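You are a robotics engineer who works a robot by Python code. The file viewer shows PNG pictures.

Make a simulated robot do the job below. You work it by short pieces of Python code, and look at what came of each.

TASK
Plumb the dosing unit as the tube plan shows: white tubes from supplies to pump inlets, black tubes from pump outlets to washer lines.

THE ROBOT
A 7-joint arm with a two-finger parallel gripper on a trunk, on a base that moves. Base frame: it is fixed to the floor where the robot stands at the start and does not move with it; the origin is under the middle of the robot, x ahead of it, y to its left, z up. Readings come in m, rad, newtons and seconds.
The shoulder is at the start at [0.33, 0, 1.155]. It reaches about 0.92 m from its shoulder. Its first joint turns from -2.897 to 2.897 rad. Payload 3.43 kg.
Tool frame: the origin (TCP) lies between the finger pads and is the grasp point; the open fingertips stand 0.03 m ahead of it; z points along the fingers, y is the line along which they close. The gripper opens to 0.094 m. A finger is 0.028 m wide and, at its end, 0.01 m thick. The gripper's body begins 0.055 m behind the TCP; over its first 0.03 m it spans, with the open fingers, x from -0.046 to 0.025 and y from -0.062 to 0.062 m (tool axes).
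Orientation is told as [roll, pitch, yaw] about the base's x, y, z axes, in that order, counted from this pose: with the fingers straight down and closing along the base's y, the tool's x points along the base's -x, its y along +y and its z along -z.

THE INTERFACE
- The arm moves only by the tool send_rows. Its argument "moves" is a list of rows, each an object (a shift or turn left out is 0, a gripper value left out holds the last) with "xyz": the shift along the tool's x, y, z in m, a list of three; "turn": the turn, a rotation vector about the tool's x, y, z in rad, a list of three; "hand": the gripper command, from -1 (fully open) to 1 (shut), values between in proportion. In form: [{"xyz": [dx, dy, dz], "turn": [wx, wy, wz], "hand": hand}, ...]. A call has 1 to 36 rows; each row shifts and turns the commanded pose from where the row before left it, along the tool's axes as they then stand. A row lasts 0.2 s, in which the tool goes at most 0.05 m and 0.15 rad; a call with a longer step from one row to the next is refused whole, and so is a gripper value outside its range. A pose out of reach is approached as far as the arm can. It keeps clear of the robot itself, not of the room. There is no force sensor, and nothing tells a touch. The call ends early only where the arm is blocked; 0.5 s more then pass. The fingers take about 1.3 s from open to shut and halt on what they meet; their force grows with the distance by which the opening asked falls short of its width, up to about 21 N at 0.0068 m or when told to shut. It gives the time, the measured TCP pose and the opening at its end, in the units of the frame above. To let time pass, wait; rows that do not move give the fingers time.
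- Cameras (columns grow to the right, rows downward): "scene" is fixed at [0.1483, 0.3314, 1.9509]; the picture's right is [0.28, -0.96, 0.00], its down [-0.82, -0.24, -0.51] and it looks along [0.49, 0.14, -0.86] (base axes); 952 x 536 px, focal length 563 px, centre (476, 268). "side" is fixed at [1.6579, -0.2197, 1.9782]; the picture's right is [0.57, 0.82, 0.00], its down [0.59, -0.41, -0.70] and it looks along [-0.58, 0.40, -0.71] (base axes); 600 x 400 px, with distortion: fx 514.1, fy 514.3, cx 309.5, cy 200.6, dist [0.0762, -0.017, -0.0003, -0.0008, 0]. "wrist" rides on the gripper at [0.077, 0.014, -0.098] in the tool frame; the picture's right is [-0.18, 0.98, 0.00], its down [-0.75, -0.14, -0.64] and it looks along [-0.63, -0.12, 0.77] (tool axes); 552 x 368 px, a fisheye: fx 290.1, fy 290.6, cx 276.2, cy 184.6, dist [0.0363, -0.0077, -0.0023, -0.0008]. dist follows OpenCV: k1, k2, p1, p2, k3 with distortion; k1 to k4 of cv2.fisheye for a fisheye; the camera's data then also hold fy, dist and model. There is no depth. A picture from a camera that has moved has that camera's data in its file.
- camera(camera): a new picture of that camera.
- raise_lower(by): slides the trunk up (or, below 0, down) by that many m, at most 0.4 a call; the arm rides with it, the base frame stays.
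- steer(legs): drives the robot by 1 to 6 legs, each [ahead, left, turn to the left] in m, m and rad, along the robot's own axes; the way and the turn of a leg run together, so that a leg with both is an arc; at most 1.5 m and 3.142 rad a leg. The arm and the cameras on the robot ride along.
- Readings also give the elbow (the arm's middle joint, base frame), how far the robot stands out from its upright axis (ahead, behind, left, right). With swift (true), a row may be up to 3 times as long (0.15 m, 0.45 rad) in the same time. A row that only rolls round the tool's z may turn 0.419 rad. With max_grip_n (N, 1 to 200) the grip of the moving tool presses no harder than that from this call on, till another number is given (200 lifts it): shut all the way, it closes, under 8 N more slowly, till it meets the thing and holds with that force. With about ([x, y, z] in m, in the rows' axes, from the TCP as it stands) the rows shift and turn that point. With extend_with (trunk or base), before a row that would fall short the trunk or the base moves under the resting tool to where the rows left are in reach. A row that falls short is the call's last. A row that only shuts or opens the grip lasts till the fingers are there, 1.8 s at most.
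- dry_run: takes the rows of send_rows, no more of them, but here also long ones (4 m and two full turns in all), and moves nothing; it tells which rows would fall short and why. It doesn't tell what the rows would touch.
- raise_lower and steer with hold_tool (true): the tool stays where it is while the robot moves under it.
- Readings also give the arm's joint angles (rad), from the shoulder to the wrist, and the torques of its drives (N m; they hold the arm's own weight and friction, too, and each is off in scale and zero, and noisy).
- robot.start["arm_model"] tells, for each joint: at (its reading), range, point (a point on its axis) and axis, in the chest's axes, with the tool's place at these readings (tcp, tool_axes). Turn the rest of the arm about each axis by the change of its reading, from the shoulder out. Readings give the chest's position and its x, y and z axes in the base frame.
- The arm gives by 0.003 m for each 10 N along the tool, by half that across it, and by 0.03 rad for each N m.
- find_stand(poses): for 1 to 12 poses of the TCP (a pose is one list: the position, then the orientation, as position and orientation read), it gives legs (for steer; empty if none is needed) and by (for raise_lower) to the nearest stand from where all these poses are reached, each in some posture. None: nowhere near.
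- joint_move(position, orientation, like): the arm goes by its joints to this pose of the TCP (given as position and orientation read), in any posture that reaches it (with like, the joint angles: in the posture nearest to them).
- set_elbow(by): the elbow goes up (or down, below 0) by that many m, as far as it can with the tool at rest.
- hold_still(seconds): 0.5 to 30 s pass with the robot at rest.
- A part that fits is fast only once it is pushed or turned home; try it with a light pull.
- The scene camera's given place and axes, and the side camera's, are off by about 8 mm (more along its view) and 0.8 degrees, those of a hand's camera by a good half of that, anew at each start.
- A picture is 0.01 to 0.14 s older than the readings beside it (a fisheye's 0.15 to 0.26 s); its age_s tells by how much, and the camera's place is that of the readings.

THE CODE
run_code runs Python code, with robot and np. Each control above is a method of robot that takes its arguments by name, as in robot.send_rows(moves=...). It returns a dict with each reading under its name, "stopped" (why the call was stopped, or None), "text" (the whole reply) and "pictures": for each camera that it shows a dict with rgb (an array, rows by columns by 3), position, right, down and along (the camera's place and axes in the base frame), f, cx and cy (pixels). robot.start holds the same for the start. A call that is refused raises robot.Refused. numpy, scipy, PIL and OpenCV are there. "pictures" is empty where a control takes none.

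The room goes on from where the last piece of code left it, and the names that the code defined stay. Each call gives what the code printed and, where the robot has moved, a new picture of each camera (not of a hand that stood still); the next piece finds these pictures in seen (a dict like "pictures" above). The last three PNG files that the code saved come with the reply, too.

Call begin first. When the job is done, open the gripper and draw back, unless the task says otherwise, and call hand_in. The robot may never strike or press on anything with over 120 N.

Request:
begin()

```text
The code runs in /workdir/runs/start0.
time_s: 0.0
position: [0.6442, 0.115, 1.2899]
orientation: [-0.001, 0.0, -0.002]
opening: 0.094
joint angles: [0.663, 1.99, -0.747, 2.025, 2.388, -2.009, 1.74]
joint torques: [-0.51, 14.35, 7.02, -4.99, -0.77, 0.02, -0.1]
elbow: [0.6019, -0.1819, 1.3285]
trunk travel left (down, up): [-0.35, 0.26]
robot x, y, heading: [-0.0006, -0.0036, -0.001]
stands out: [0.691, 0.45, 0.342, 0.348]
chest position: [0.3298, -0.0006, 1.1543]
chest axes: [[1.0, 0.0, -0.0002], [0.0, 1.0, 0.0], [0.0002, 0.0, 1.0]]
at 0 s; pictures: scene, wrist, side
```

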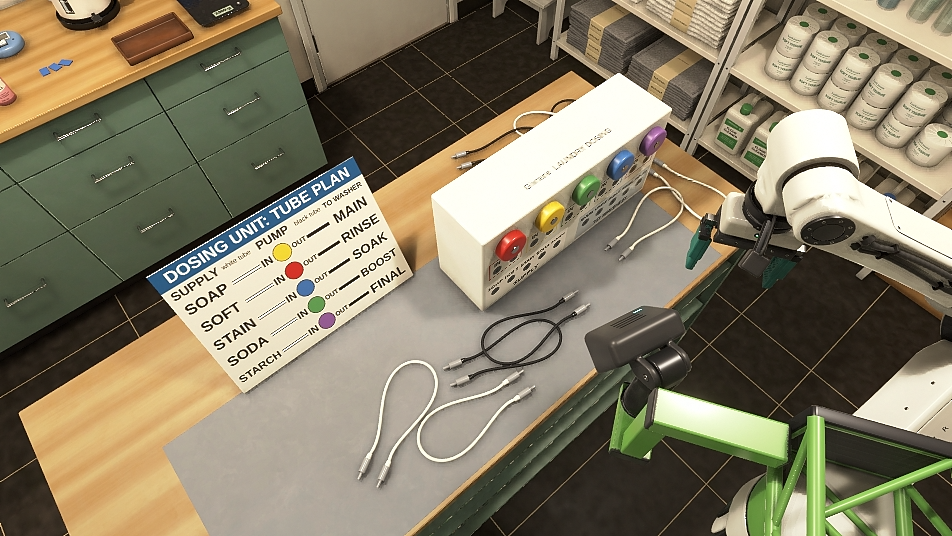

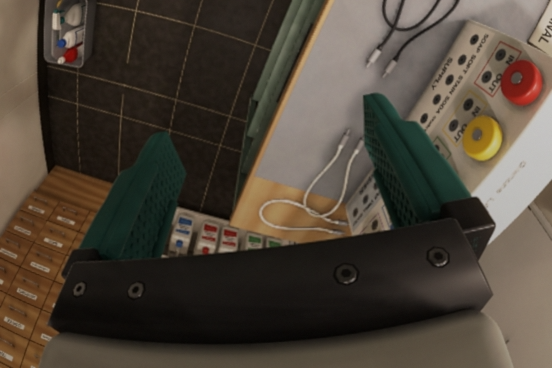

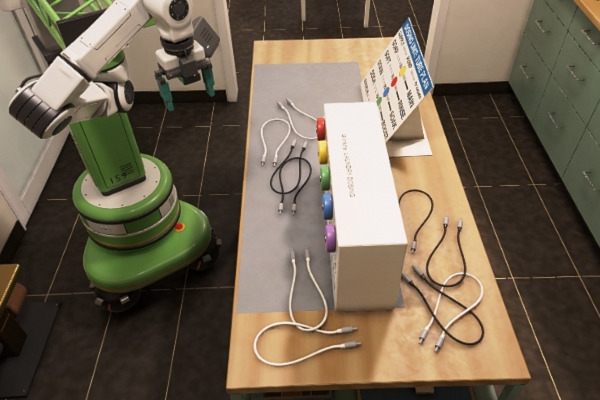

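```python
import cv2, json, os
from PIL import Image
print(os.getcwd())
st=robot.start
for k,v in st.items():
    if k!='pictures': print(k, v if k!='text' else '')
for c,p in st['pictures'].items():
    print(c,{k:(v if k!='rgb' else v.shape) for k,v in p.items()})
def save(img,name,scale=1,box=None):
    im=Image.fromarray(np.asarray(img).astype(np.uint8))
    if box: im=im.crop(box)
    im=im.resize((int(im.width*scale),int(im.height*scale)),Image.LANCZOS)
    im.save(name)
P=st['pictures']
save(P['scene']['rgb'],'a.png',4,(420,70,760,330))
save(P['scene']['rgb'],'b.png',4,(130,140,440,410))
save(P['side']['rgb'],'c.png',3.5,(200,60,540,400))
```

```text
/workdir/runs/start0
stopped None
text 
time_s 0.0
position [0.6442, 0.115, 1.2899]
orientation [-0.001, 0.0, -0.002]
opening 0.094
joint angles [0.663, 1.99, -0.747, 2.025, 2.388, -2.009, 1.74]
joint torques [-0.51, 14.35, 7.02, -4.99, -0.77, 0.02, -0.1]
elbow [0.6019, -0.1819, 1.3285]
trunk travel left (down, up) [-0.35, 0.26]
robot x, y, heading [-0.0006, -0.0036, -0.001]
stands out [0.691, 0.45, 0.342, 0.348]
chest position [0.3298, -0.0006, 1.1543]
chest axes [[1.0, 0.0, -0.0002], [0.0, 1.0, 0.0], [0.0002, 0.0, 1.0]]
arm_model {'at': [0.66288, 1.98968, -0.74613, 2.02528, 2.38691, -2.0087, 1.74079], 'range': [[-2.86234, 2.86234], [-1.15192, 2.16421], [-2.56563, 2.56563], [0.03491, 2.56563], [-2.86234, 2.86234], [-2.00713, 2.00713], [-3.00197, 3.00197]], 'point': [[-0.0002, 0.0, 0.1003], [-0.0002, 0.0, 0.0003], [0.0799, -0.0626, 0.0456], [0.2737, -0.1816, 0.1764], [0.285, -0.0947, 0.2458], [0.3146, 0.1158, 0.3407], [0.3146, 0.1158, 0.2707]], 'axis': [[0.0002, 0.0, -1.0], [-0.6154, -0.7882, -0.0001], [0.72, -0.5622, 0.4069], [-0.6697, -0.4089, 0.62], [-0.1524, 0.8927, 0.4241], [0.9858, 0.1681, 0.0005], [0.0005, 0.0001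, -1.0]], 'slides': [False, False, False, False, False, False, False], 'tcp': [0.3147, 0.1158, 0.1357], 'tool_axes': [[-1.0, 0.0011, -0.0005], [0.0011, 1.0, 0.0001], [0.0005, 0.0001, -1.0]]}
scene {'position': array([0.1483, 0.3314, 1.9509]), 'right': array([ 0.2802, -0.9599,  0.    ]), 'down': array([-0.8235, -0.2404, -0.5139]), 'along': array([ 0.4933,  0.144 , -0.8579]), 'f': 562.7, 'cx': 476.0, 'cy': 268.0, 'age_s': 0.041, 'rgb': (536, 952, 3)}
wrist {'position': array([0.567 , 0.1307, 1.3878]), 'right': array([1.854e-01, 9.827e-01, 5.000e-04]), 'down': array([ 0.7527, -0.1423,  0.6428]), 'along': array([ 0.6317, -0.1189, -0.766 ]), 'f': 290.1, 'cx': 276.2, 'cy': 184.6, 'fy': 290.6, 'dist': array([ 0.0363, -0.0077, -0.0023, -0.0008]), 'model': 'fisheye', 'age_s': 0.195, 'rgb': (368, 552, 3)}
side {'position': array([ 1.6579, -0.2197,  1.9782]), 'right': array([0.5693, 0.8221, 0.    ]), 'down': array([ 0.5857, -0.4056, -0.7018]), 'along': array([-0.5769,  0.3995, -0.7124]), 'f': 514.1, 'cx': 309.5, 'cy': 200.6, 'fy': 514.3, 'dist': array([ 0.0762, -0.017 , -0.0003, -0.0008,  0.    ]), 'model': 'radial', 'age_s': 0.04, 'rgb': (400, 600, 3)}
at 0 s; pictures: a.png, b.png, c.png
```

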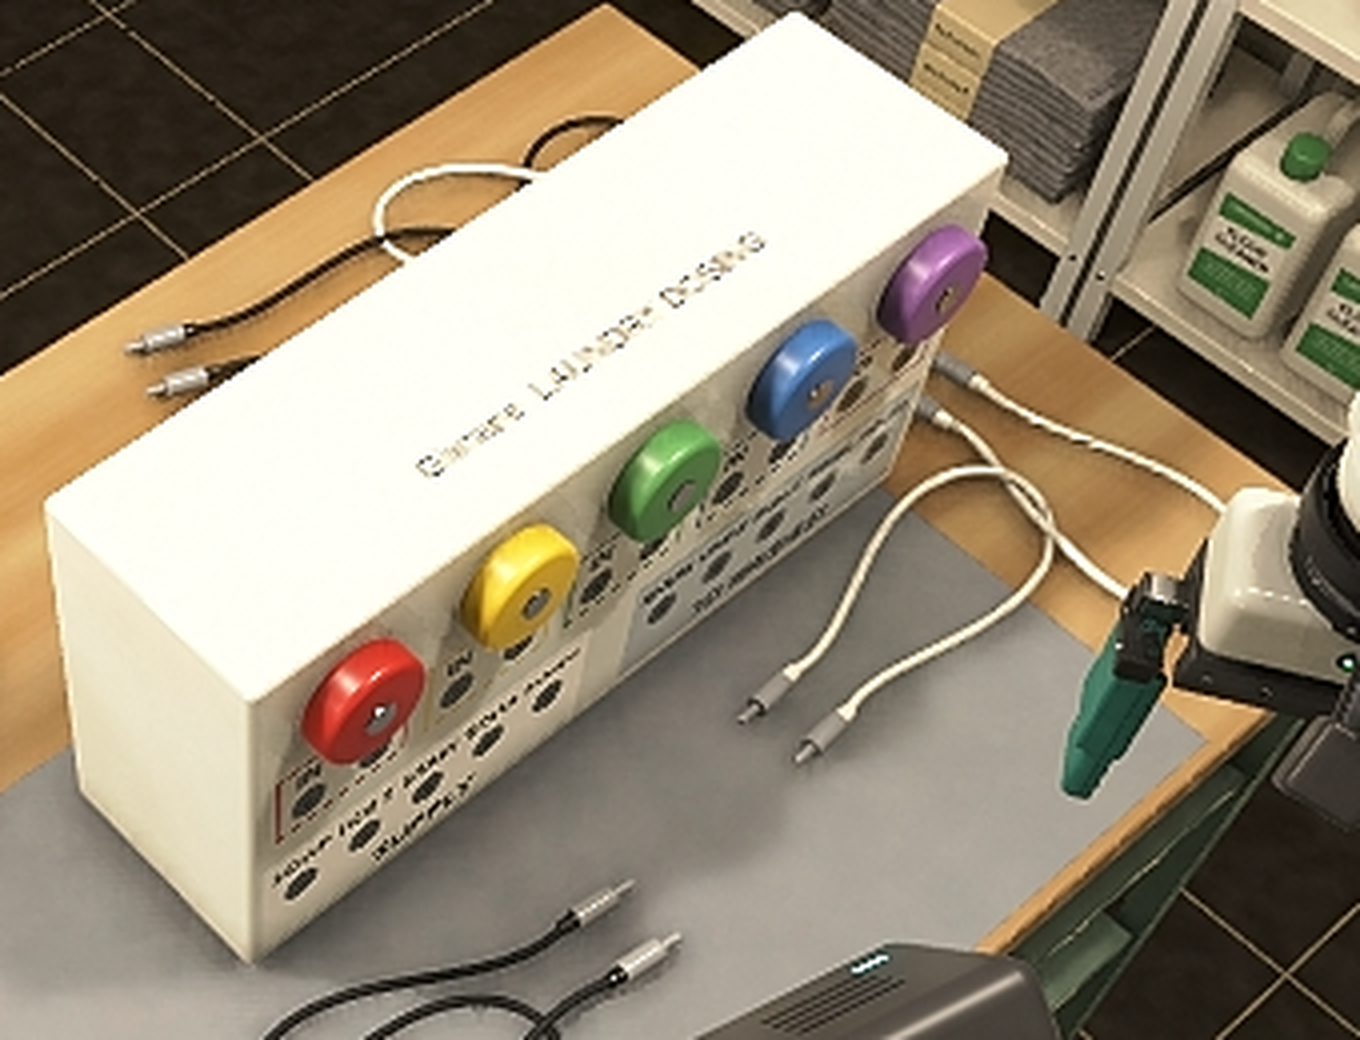

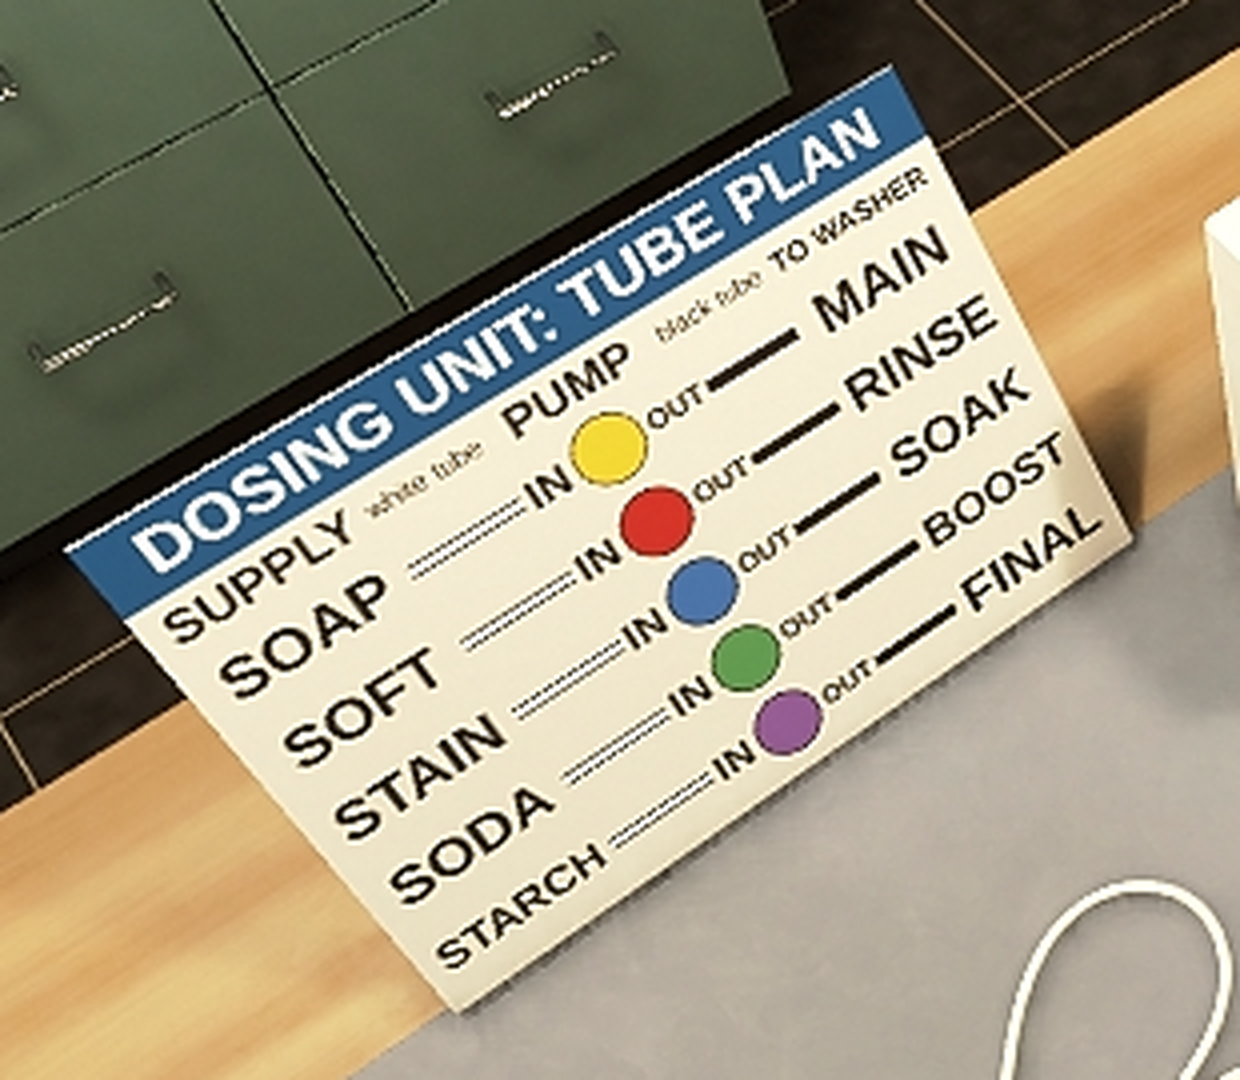

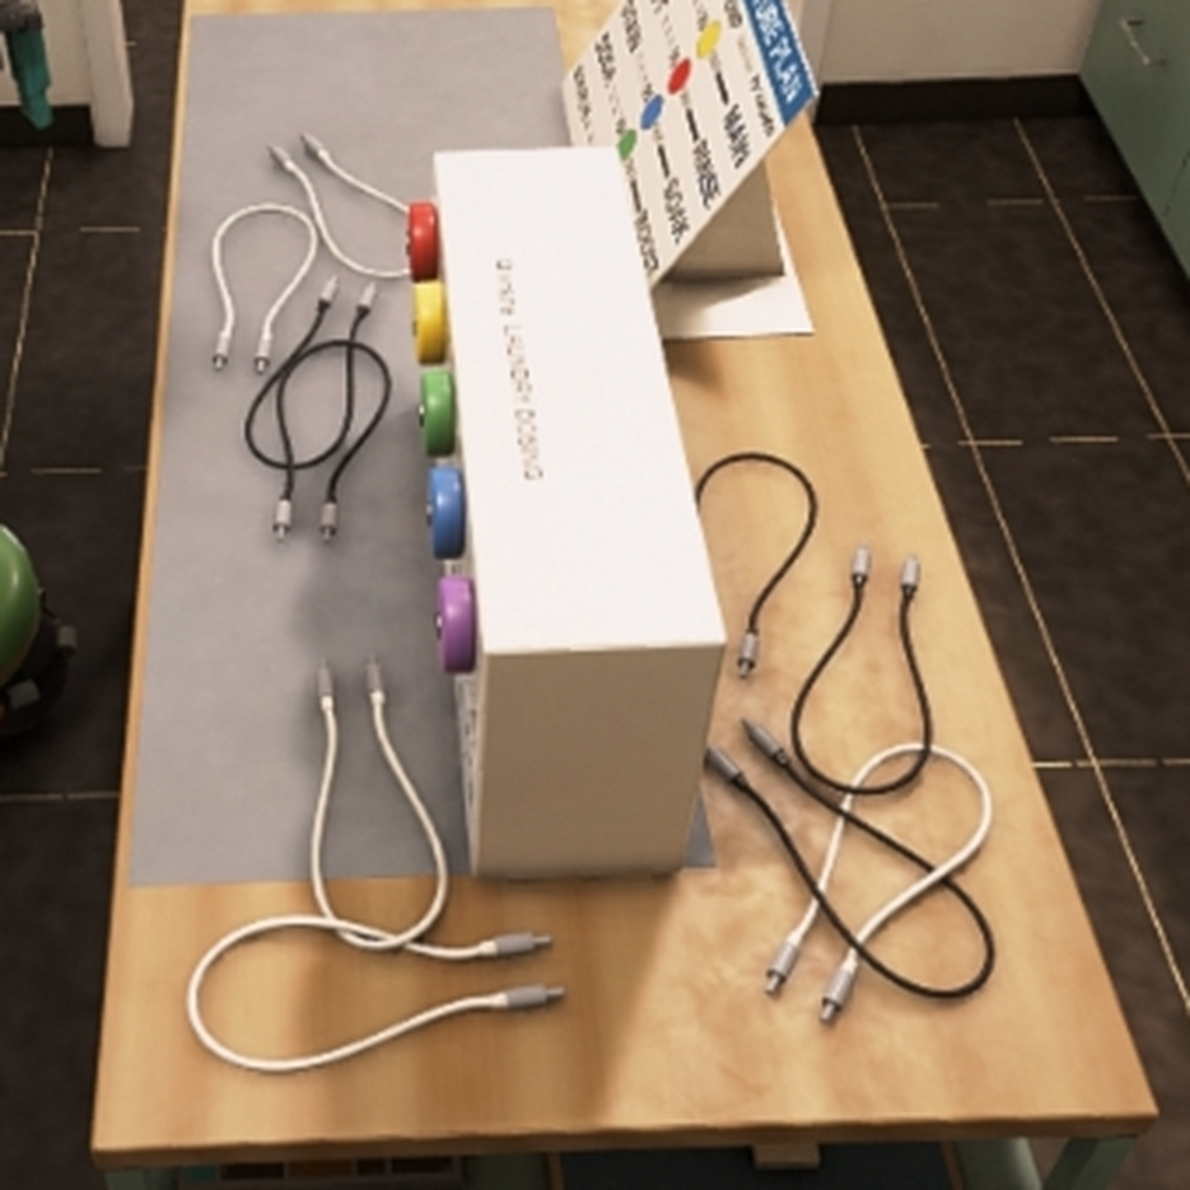

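```python
import time
from scipy.spatial.transform import Rotation as Rot
from scipy.optimize import least_squares
np.set_printoptions(precision=4,suppress=True,linewidth=160)
def camR(p): return np.array([p['right'],p['down'],p['along']],float)  # rows
def proj(p,X):
    X=np.atleast_2d(np.asarray(X,float)); c=(X-np.asarray(p['position']))@camR(p).T
    fx=p['f']; fy=p.get('fy',fx); m=p.get('model')
    if m=='fisheye':
        r=np.hypot(c[:,0],c[:,1]); th=np.arctan2(r,c[:,2]); k=p['dist']
        td=th*(1+k[0]*th**2+k[1]*th**4+k[2]*th**6+k[3]*th**8)
        s=td/np.maximum(r,1e-12); x=c[:,0]*s; y=c[:,1]*s
    else:
        x=c[:,0]/c[:,2]; y=c[:,1]/c[:,2]
        if m=='radial':
            k=p['dist']; r2=x*x+y*y; q=1+k[0]*r2+k[1]*r2**2+k[4]*r2**3
            x,y=x*q+2*k[2]*x*y+k[3]*(r2+2*x*x), y*q+k[2]*(r2+2*y*y)+2*k[3]*x*y
    return np.stack([fx*x+p['cx'],fy*y+p['cy']],1)
def ray(p,uv):
    uv=np.atleast_2d(np.asarray(uv,float)); fx=p['f']; fy=p.get('fy',fx); m=p.get('model')
    x=(uv[:,0]-p['cx'])/fx; y=(uv[:,1]-p['cy'])/fy
    if m=='fisheye':
        td=np.hypot(x,y); th=td.copy(); k=p['dist']
        for _ in range(20): th=td/(1+k[0]*th**2+k[1]*th**4+k[2]*th**6+k[3]*th**8)
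        s=np.sin(th)/np.maximum(td,1e-12); d=np.stack([x*s,y*s,np.cos(th)],1)
    else:
        if m=='radial':
            k=p['dist']; x0,y0=x.copy(),y.copy()
            for _ in range(20):
                r2=x*x+y*y; q=1+k[0]*r2+k[1]*r2**2+k[4]*r2**3
                x,y=(x0-2*k[2]*x*y-k[3]*(r2+2*x*x))/q,(y0-k[2]*(r2+2*y*y)-2*k[3]*x*y)/q
        d=np.stack([x,y,np.ones_like(x)],1); d/=np.linalg.norm(d,axis=1)[:,None]
    return d@camR(p)
def tri(obs):
    A=np.zeros((3,3)); b=np.zeros(3); L=[]
    for p,uv in obs:
        d=ray(p,uv)[0]; M=np.eye(3)-np.outer(d,d); A+=M; b+=M@p['position']; L.append((M,p['position']))
    X=np.linalg.solve(A,b)
    return X,[round(float(np.linalg.norm(M@(X-o))),4) for M,o in L]
def onz(p,uv,z):
    d=ray(p,uv); o=np.asarray(p['position']); t=(z-o[2])/d[:,2]; return (o+d*t[:,None]).squeeze()
S=P['scene'];D=P['side']
a=lambda x,y:(420+x/4-.5,70+y/4-.5)
c=lambda x,y:(200+x/3.5-.5,60+y/3.5-.5)
pts={'top front left':(a(250,700),c(434,153)),'top back left':(a(46,503),c(617,148)),'top front right':(a(1006,158),c(484,652)),'top back right':(a(797,12),c(724,640)),
'bot front right':(a(888,485),c(475,873)),'plug w1':(a(742,720),c(372,655)),'plug w2':(a(798,760),c(323,662)),'b1':(a(632,885),c(328,540)),'b2':(a(680,937),c(282,540)),'table far corner':(a(607,4),c(1157,1110)),'bb':(a(125,350),c(912,553)),'bb2':(a(148,393),c(864,545))}
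for k,(u,v) in pts.items(): print(k,*tri([(S,u),(D,v)]))
```

```text
top front left [0.678  0.4881 1.1313] [0.017, 0.017]
top back left [0.7591 0.6103 1.1308] [0.0185, 0.0185]
top front right [1.1114 0.209  1.1281] [0.0199, 0.0199]
top back right [1.1908 0.3299 1.1321] [0.021, 0.021]
bot front right [1.1045 0.2106 0.874 ] [0.0263, 0.0263]
plug w1 [0.9036 0.2645 0.8798] [0.0221, 0.0221]
plug w2 [0.8862 0.2298 0.8786] [0.022, 0.022]
b1 [0.7809 0.3041 0.8798] [0.0221, 0.0221]
b2 [0.7573 0.2735 0.8784] [0.0222, 0.0222]
table far corner [1.4879 0.4587 0.8767] [0.0264, 0.0264]
bb [1.0733 0.6841 0.883 ] [0.0227, 0.0227]
bb2 [1.044  0.6599 0.8818] [0.0226, 0.0226]
at 0 s; pictures: none, as the robot has not moved
```

```python
O=np.array([0.678,0.488,0]); U=np.array([0.841,-0.541,0]);U/=np.linalg.norm(U); N=np.array([-U[1],U[0],0])
def un(X): X=np.atleast_2d(X); return np.stack([(X-O)@U,(X-O)@N,X[:,2]],1).squeeze()
print('side table corners',un(onz(D,[(226,387),(531,378),(254,41),(395,38)],0.875)))
print('scene table',un(onz(S,[(408,535),(590,376),(735,250),(19,412),(572,71)],0.875)))
print('side floor',un(onz(D,[(57,303),(25,397),(0,263),(22,228),(38,190),(237,102),(438,92),(510,88),(599,245)],0.0)))
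print('scene floor',un(onz(S,[(690,152),(552,60),(860,280),(951,330),(327,168),(0,355)],0.0)))
print('robot',un(np.zeros(3)))
print('base wheels', onz(D,[(110,310),(205,268)],0.0), onz(D,[(82,262),(100,287),(130,292),(190,268),(211,240),(200,210)],0.2))
save(D['rgb'],'c.png',4,(0,0,260,330))
save(S['rgb'],'a.png',3,(560,80,952,536))
```

```text
side table corners [[ 0.6901 -0.2312  0.875 ]
 [ 0.6888  0.4438  0.875 ]
 [-0.8466 -0.233   0.875 ]
 [-0.8507  0.3745  0.875 ]]
scene table [[-0.3814 -0.2621  0.875 ]
 [ 0.0689 -0.2711  0.875 ]
 [ 0.5374 -0.2816  0.875 ]
 [-0.8176  0.4025  0.875 ]
 [ 0.6909  0.3797  0.875 ]]
side floor [[-0.1406 -1.1407  0.    ]
 [ 0.2806 -1.1261  0.    ]
 [-0.3771 -1.4705  0.    ]
 [-0.5962 -1.4486  0.    ]
 [-0.8703 -1.4612  0.    ]
 [-1.6723 -0.4472  0.    ]
 [-1.7395  0.9041  0.    ]
 [-1.7626  1.3943  0.    ]
 [-0.388   1.4041  0.    ]]
scene floor [[ 1.5592  0.2878  0.    ]
 [ 1.5286  1.1556 -0.    ]
 [ 1.5257 -0.5828  0.    ]
 [ 1.5854 -0.9236  0.    ]
 [ 0.2425  1.3039  0.    ]
 [-1.1697  1.3352  0.    ]]
robot [-0.3062 -0.7772  0.    ]
base wheels [[ 0.112  -0.2196  0.    ]
 [ 0.1431  0.2239  0.    ]] [[-0.0332 -0.2339  0.2   ]
 [ 0.1376 -0.2151  0.2   ]
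 [ 0.2315 -0.1249  0.2   ]
 [ 0.2596  0.1268  0.2   ]
 [ 0.1702  0.2715  0.2   ]
 [-0.0267  0.3141  0.2   ]]
at 0 s; pictures: c.png, a.png
```

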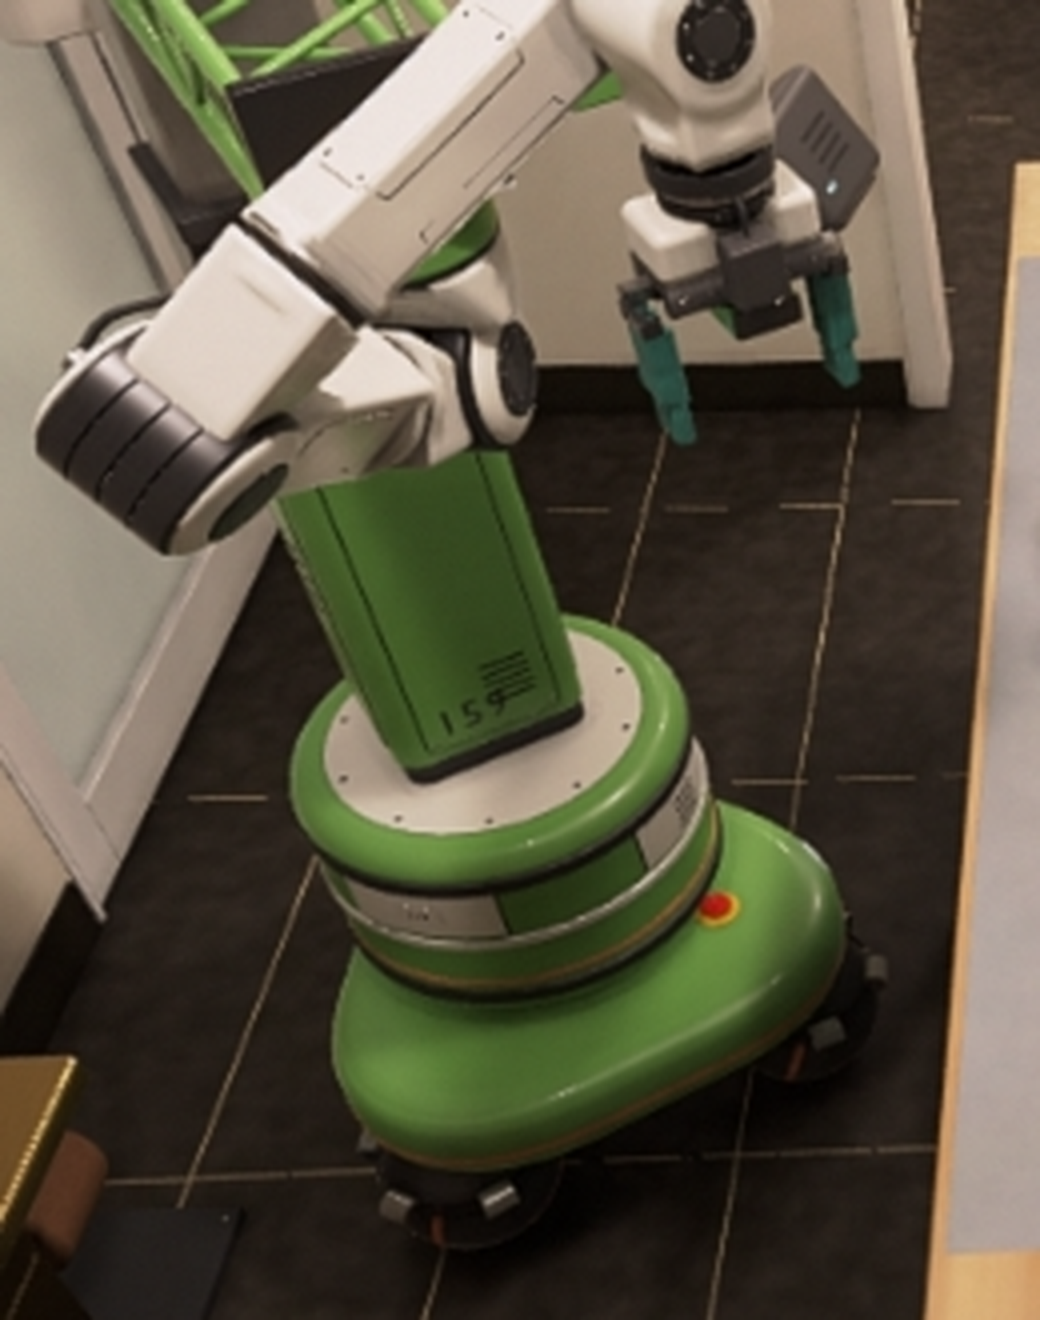

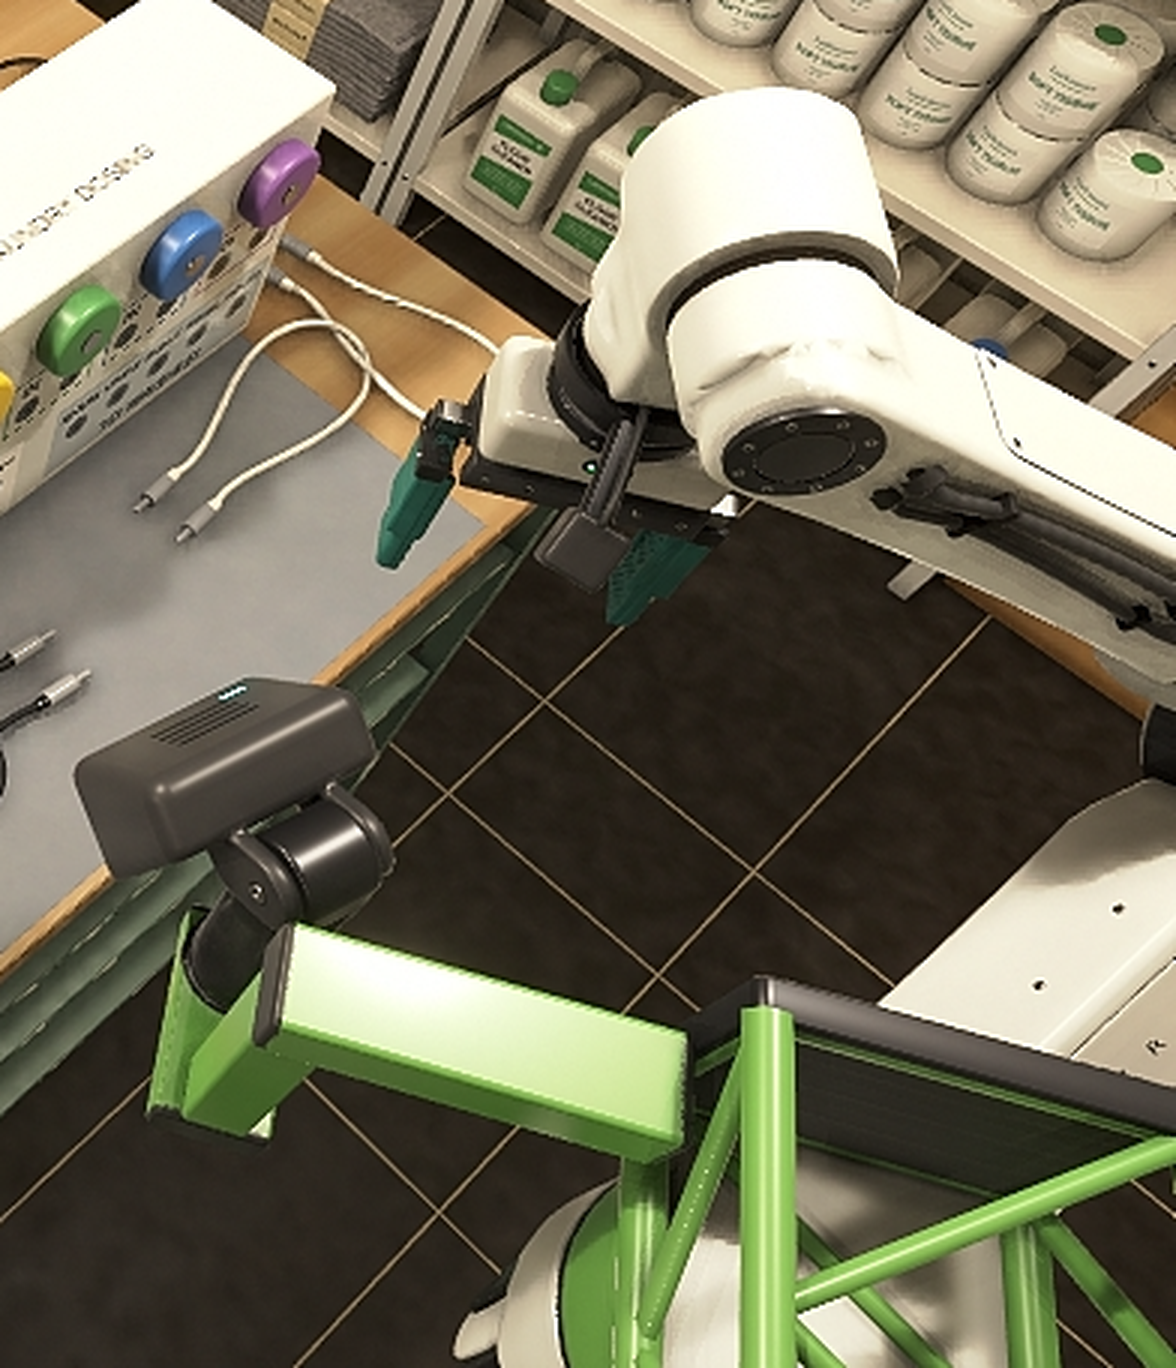

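```python
R0=np.diag([-1.,1,-1])
def o2R(o): return Rot.from_euler('xyz',o).as_matrix()@R0
def R2o(R): return Rot.from_matrix(R@R0).as_euler('xyz')
last=dict(st)
def upd(r):
    global last
    last=r
    if r.get('stopped'): print('STOPPED:',r['stopped'])
    return r
def pose(): return np.array(last['position'],float), o2R(last['orientation'])
def status():
    p,R=pose(); print('t',last['time_s'],'un',un(p),'o',last['orientation'],'open',last['opening'],'q',np.round(last['joint angles'],2),'elbow',un(np.array(last['elbow'])),'chest',un(np.array(last['chest position'])))
r=upd(robot.raise_lower(by=0.2)); status()
r=upd(robot.steer(legs=[[0.24,-0.07,0.0]])); status()
print(r['text'])
```

```text
t 2.9 un [ 0.173  -0.3307  1.4881] o [-0.001, 0.0, -0.002] open 0.094 q [ 0.66  1.99 -0.74  2.02  2.39 -2.01  1.74] elbow [ 0.3021 -0.6034  1.5307] chest [-0.029  -0.598   1.3532]
t 5.7 un [ 0.4136 -0.2589  1.4902] o [-0.001, 0.0, -0.002] open 0.094 q [ 0.66  1.99 -0.74  2.02  2.39 -2.01  1.74] elbow [ 0.5372 -0.5278  1.5305] chest [ 0.2117 -0.5276  1.3541]
time_s: 5.7
position: [0.8858, 0.0465, 1.4902]
orientation: [-0.001, 0.0, -0.002]
opening: 0.094
joint angles: [0.663, 1.991, -0.745, 2.021, 2.388, -2.012, 1.74]
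joint torques: [-0.74, 14.25, 6.77, -4.33, -0.88, 0.08, -0.1]
elbow: [0.8443, -0.2465, 1.5305]
trunk travel left (down, up): [-0.549, 0.061]
robot x, y, heading: [0.2402, -0.0677, -0.002]
stands out: [0.692, 0.45, 0.327, 0.324]
chest position: [0.5706, -0.0703, 1.3541]
chest axes: [[1.0, 0.0, -0.0003], [0.0, 1.0, 0.0], [0.0003, 0.0, 1.0]]
at 6 s; pictures: scene, wrist, side
```

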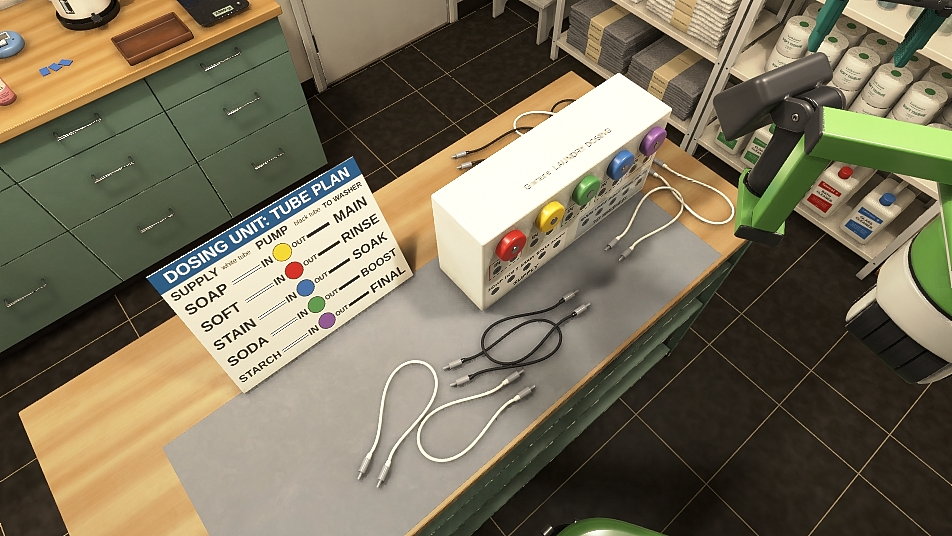

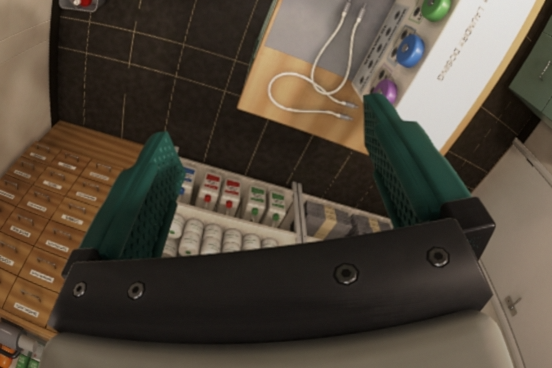

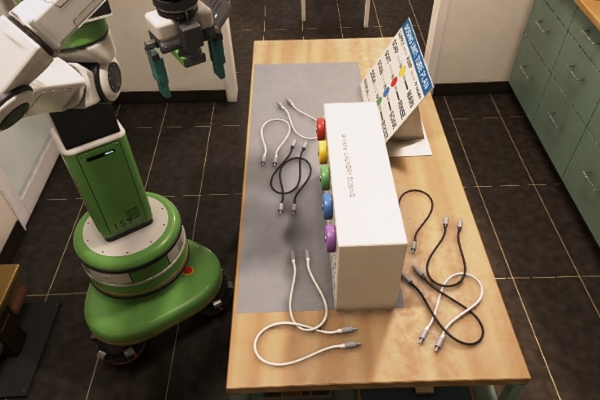

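```python
AM=st['arm_model']; Z=np.array([0,0,1.])
QL=np.array(AM['range'])
def fk(q,chest=None,axes=None):
    chest=np.array(last['chest position']) if chest is None else chest
    C=np.array(last['chest axes']).T if axes is None else axes
    R=np.eye(3); t=np.zeros(3); pts=[]
    for i in range(7):
        ax=np.array(AM['axis'][i]); ax=ax/np.linalg.norm(ax); p=np.array(AM['point'][i])
        pts.append(R@p+t)
        Ri=Rot.from_rotvec(ax*(q[i]-AM['at'][i])).as_matrix()
        t=R@(p-Ri@p)+t; R=R@Ri
    p=R@np.array(AM['tcp'])+t; Rt=R@np.array(AM['tool_axes']).T
    return chest+C@p, C@Rt, chest+np.array(pts)@C.T
def ik(p,R,q0,w=0.02,chest=None,axes=None):
    q0=np.array(q0,float)
    def f(q):
        pp,RR,_=fk(q,chest,axes); return np.r_[(pp-p)*10,Rot.from_matrix(RR@R.T).as_rotvec()*3,w*(q-q0)]
    s=least_squares(f,np.clip(q0,QL[:,0]+1e-3,QL[:,1]-1e-3),bounds=(QL[:,0],QL[:,1]))
    return s.x, np.linalg.norm(s.fun[:6])
def W(u,n,z): return O+u*U+n*N+z*Z
def tR(az,tilt,roll=0):
    # az: degrees, plug direction measured from N towards -U (left, ccw); tilt from vertical in degrees
    a=np.radians(az); t=np.radians(tilt); f=np.cos(a)*N-np.sin(a)*U
    z=np.sin(t)*f-np.cos(t)*Z; x=-np.cos(t)*f-np.sin(t)*Z; y=np.cross(z,x)
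    R=np.stack([x,y,z],1)
    return Rot.from_rotvec(f*np.radians(roll)).as_matrix()@R
def rows_between(p0,Ra,p1,Rb,step=0.04,astep=0.12,ref=np.zeros(3)):
    rv=Rot.from_matrix(Ra.T@Rb).as_rotvec(); a0=p0+Ra@ref; a1=p1+Rb@ref
    n=max(1,int(np.ceil(max((np.linalg.norm(a1-a0)+np.linalg.norm(rv)*np.linalg.norm(ref))/step,np.linalg.norm(rv)/astep))))
    rows=[];pp,RR=p0,Ra
    for i in range(1,n+1):
        Rn=Ra@Rot.from_rotvec(rv*i/n).as_matrix(); pn=a0+(a1-a0)*i/n-Rn@ref
        rows.append({'xyz':(RR.T@(pn-pp)).tolist(),'turn':Rot.from_matrix(RR.T@Rn).as_rotvec().tolist()}); pp,RR=pn,Rn
    return rows
def path_rows(wps,step=0.04,astep=0.12,ref=np.zeros(3)):
    p,R=pose(); rows=[]
    for p1,R1 in wps:
        R1=R if R1 is None else R1
        rows+=rows_between(p,R,np.array(p1),R1,step,astep,ref); p,R=np.array(p1),R1
    return rows
def send(rows,**kw):
    for i in range(0,len(rows),36):
        r=upd(robot.send_rows(moves=rows[i:i+36],**kw))
        if r.get('stopped'): return r
    return r
def go(wps,step=0.04,astep=0.12,ref=np.zeros(3),**kw):
    r=send(path_rows(wps,step,astep,ref),**kw)
    p,R=pose(); Rt=[w[1] for w in wps if w[1] is not None]
    e=p-wps[-1][0]; ea=np.linalg.norm(Rot.from_matrix(R@Rt[-1].T).as_rotvec()) if Rt else 0
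    if np.linalg.norm(e)>0.002 or ea>0.02: print('  pose error',np.round([e@U,e@N,e[2]],4),round(ea,3))
    return r
print(fk(last['joint angles'])[0],pose()[0])
Rv=tR(0,40); pv=W(0.26,-0.12,1.05)
rows=path_rows([(pv,Rv)]); print(len(rows))
print(robot.dry_run(moves=rows)['text'])
for u in (0.03,0.26,0.48):
    q,e=ik(W(u,-0.035,0.955),tR(0,35),last['joint angles']); print(u,q,e,un(fk(q)[2][3]))
```

```text
[0.8857 0.0449 1.4909] [0.8858 0.0465 1.4902]
13
would fall short: row 6, 7, 8, 9, 10, 11, 12, 13 (row 6: joint 4 at its end (1 is at the shoulder); short by 0.034 m and 0.087 rad; another posture of the arm reaches the last pose; with extend_with the robot looks for a place from which the rows are in reach)
0.03 [-0.463   1.1752 -2.0794  1.9632  0.3667 -1.3732  1.7622] 0.0005789626898662916 [ 0.3547 -0.2228  1.1945]
0.26 [ 0.2079  1.1217 -2.1169  2.0774  0.3119 -1.1223  1.2625] 0.0006821374460557187 [ 0.5046 -0.382   1.1758]
0.48 [ 0.5445  1.1254 -1.94    1.8637  0.6857 -0.8512  0.6144] 0.0005706733882226902 [ 0.5394 -0.4839  1.1823]
at 6 s; pictures: scene, wrist, side
```

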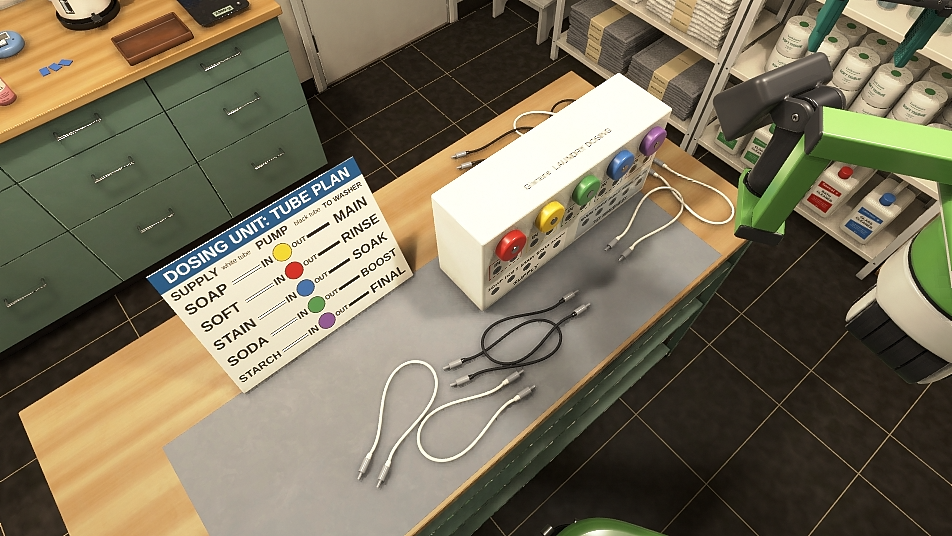

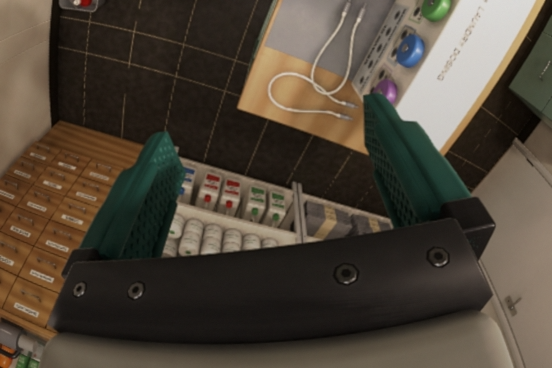

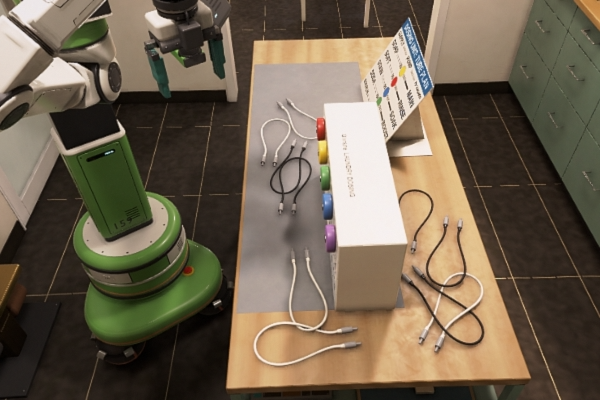

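```python
qn=np.array([0.2,1.12,-2.12,2.08,0.31,-1.12,1.26])
pa=W(0.33,-0.10,1.26); Ra=tR(0,35)
q,e=ik(pa,Ra,qn); print(q,e,un(fk(q)[2]))
r=upd(robot.joint_move(position=pa.tolist(),orientation=R2o(Ra).tolist(),like=q.tolist())); status()
```

```text
[ 0.4668  1.615  -1.4337  2.5445  1.1601 -1.3336  1.1403] 0.00033973996576643555 [[ 0.2116 -0.5277  1.4544]
 [ 0.2116 -0.5278  1.3544]
 [ 0.3221 -0.5162  1.3593]
 [ 0.576  -0.4521  1.3759]
 [ 0.5006 -0.3701  1.3852]
 [ 0.33   -0.2176  1.4279]
 [ 0.33   -0.1775  1.3705]]
t 8.7 un [ 0.3297 -0.0998  1.2609] o [-0.003, -0.607, 1.0] open 0.094 q [ 0.46  1.58 -1.41  2.54  1.16 -1.38  1.13] elbow [ 0.5752 -0.449   1.3627] chest [ 0.212  -0.5276  1.3538]
at 9 s; pictures: scene, wrist, side
```

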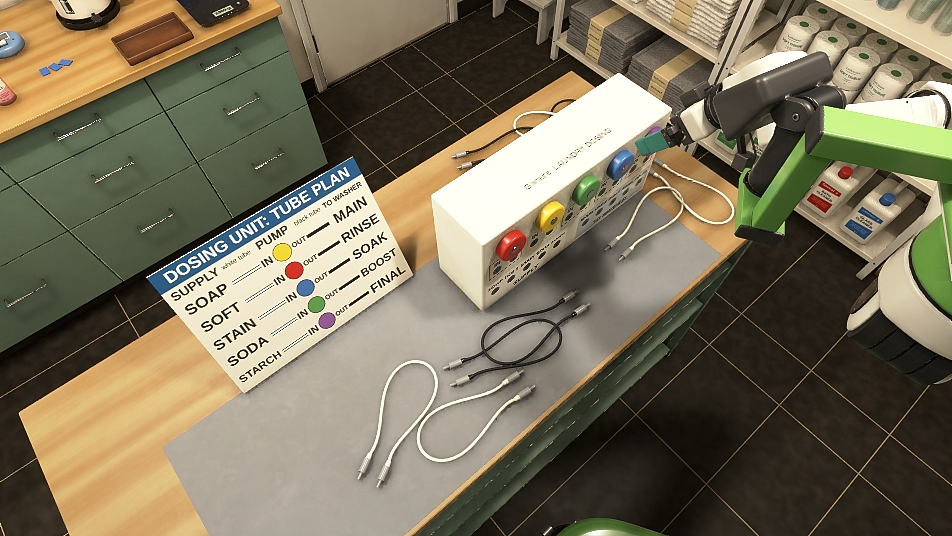

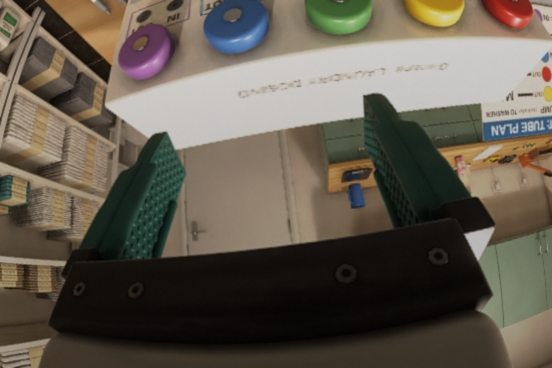

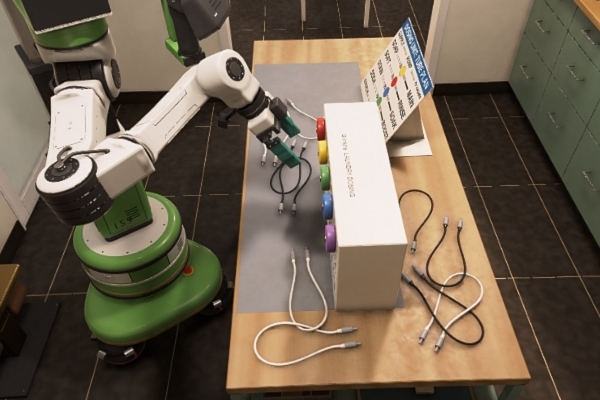

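```python
shots=[]
def shot(cam='wrist'):
    r=robot.camera(camera=cam); p=dict(r['pictures'][cam])
    if 'position' in r: upd(r)
    p['tcp'],p['Rt']=pose(); p['open']=last['opening']; p['id']=len(shots); p['cam']=cam
    shots.append(p); return p
def wsave(p,name,scale=2.5):
    save(np.rot90(p['rgb'],2),name,scale)
ims=[]
for i,u in enumerate((0.40,0.26,0.11)):
    go([(W(u,-0.09,1.01),tR(0,38))]); status()
    p=shot(); wsave(p,f'w{i}.png')
print(robot.camera(camera='wrist').keys())
```

```text
t 10.7 un [ 0.4003 -0.0894  1.0094] o [0.009, -0.666, 0.997] open 0.094 q [ 0.67  1.14 -2.03  2.24  0.48 -1.02  0.84] elbow [ 0.5416 -0.527   1.1814] chest [ 0.2115 -0.5271  1.3518]
  pose error [-0.0024 -0.001   0.0003] 0.01
t 12.1 un [ 0.2576 -0.091   1.0103] o [-0.008, -0.667, 0.998] open 0.094 q [ 0.43  0.95 -2.08  2.34  0.22 -1.35  1.06] elbow [ 0.4927 -0.4519  1.1195] chest [ 0.2107 -0.5273  1.3519]
  pose error [ 0.0027  0.001  -0.0023] 0.006
t 13.4 un [ 0.1127 -0.089   1.0077] o [0.002, -0.658, 1.0] open 0.094 q [ 0.    0.77 -1.98  2.27  0.09 -1.63  1.23] elbow [ 0.4002 -0.3649  1.0806] chest [ 0.2107 -0.5272  1.3537]
dict_keys(['stopped', 'text', 'taken', 'pictures'])
at 13 s; pictures: scene, wrist, side, w0.png, w1.png, w2.png
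```

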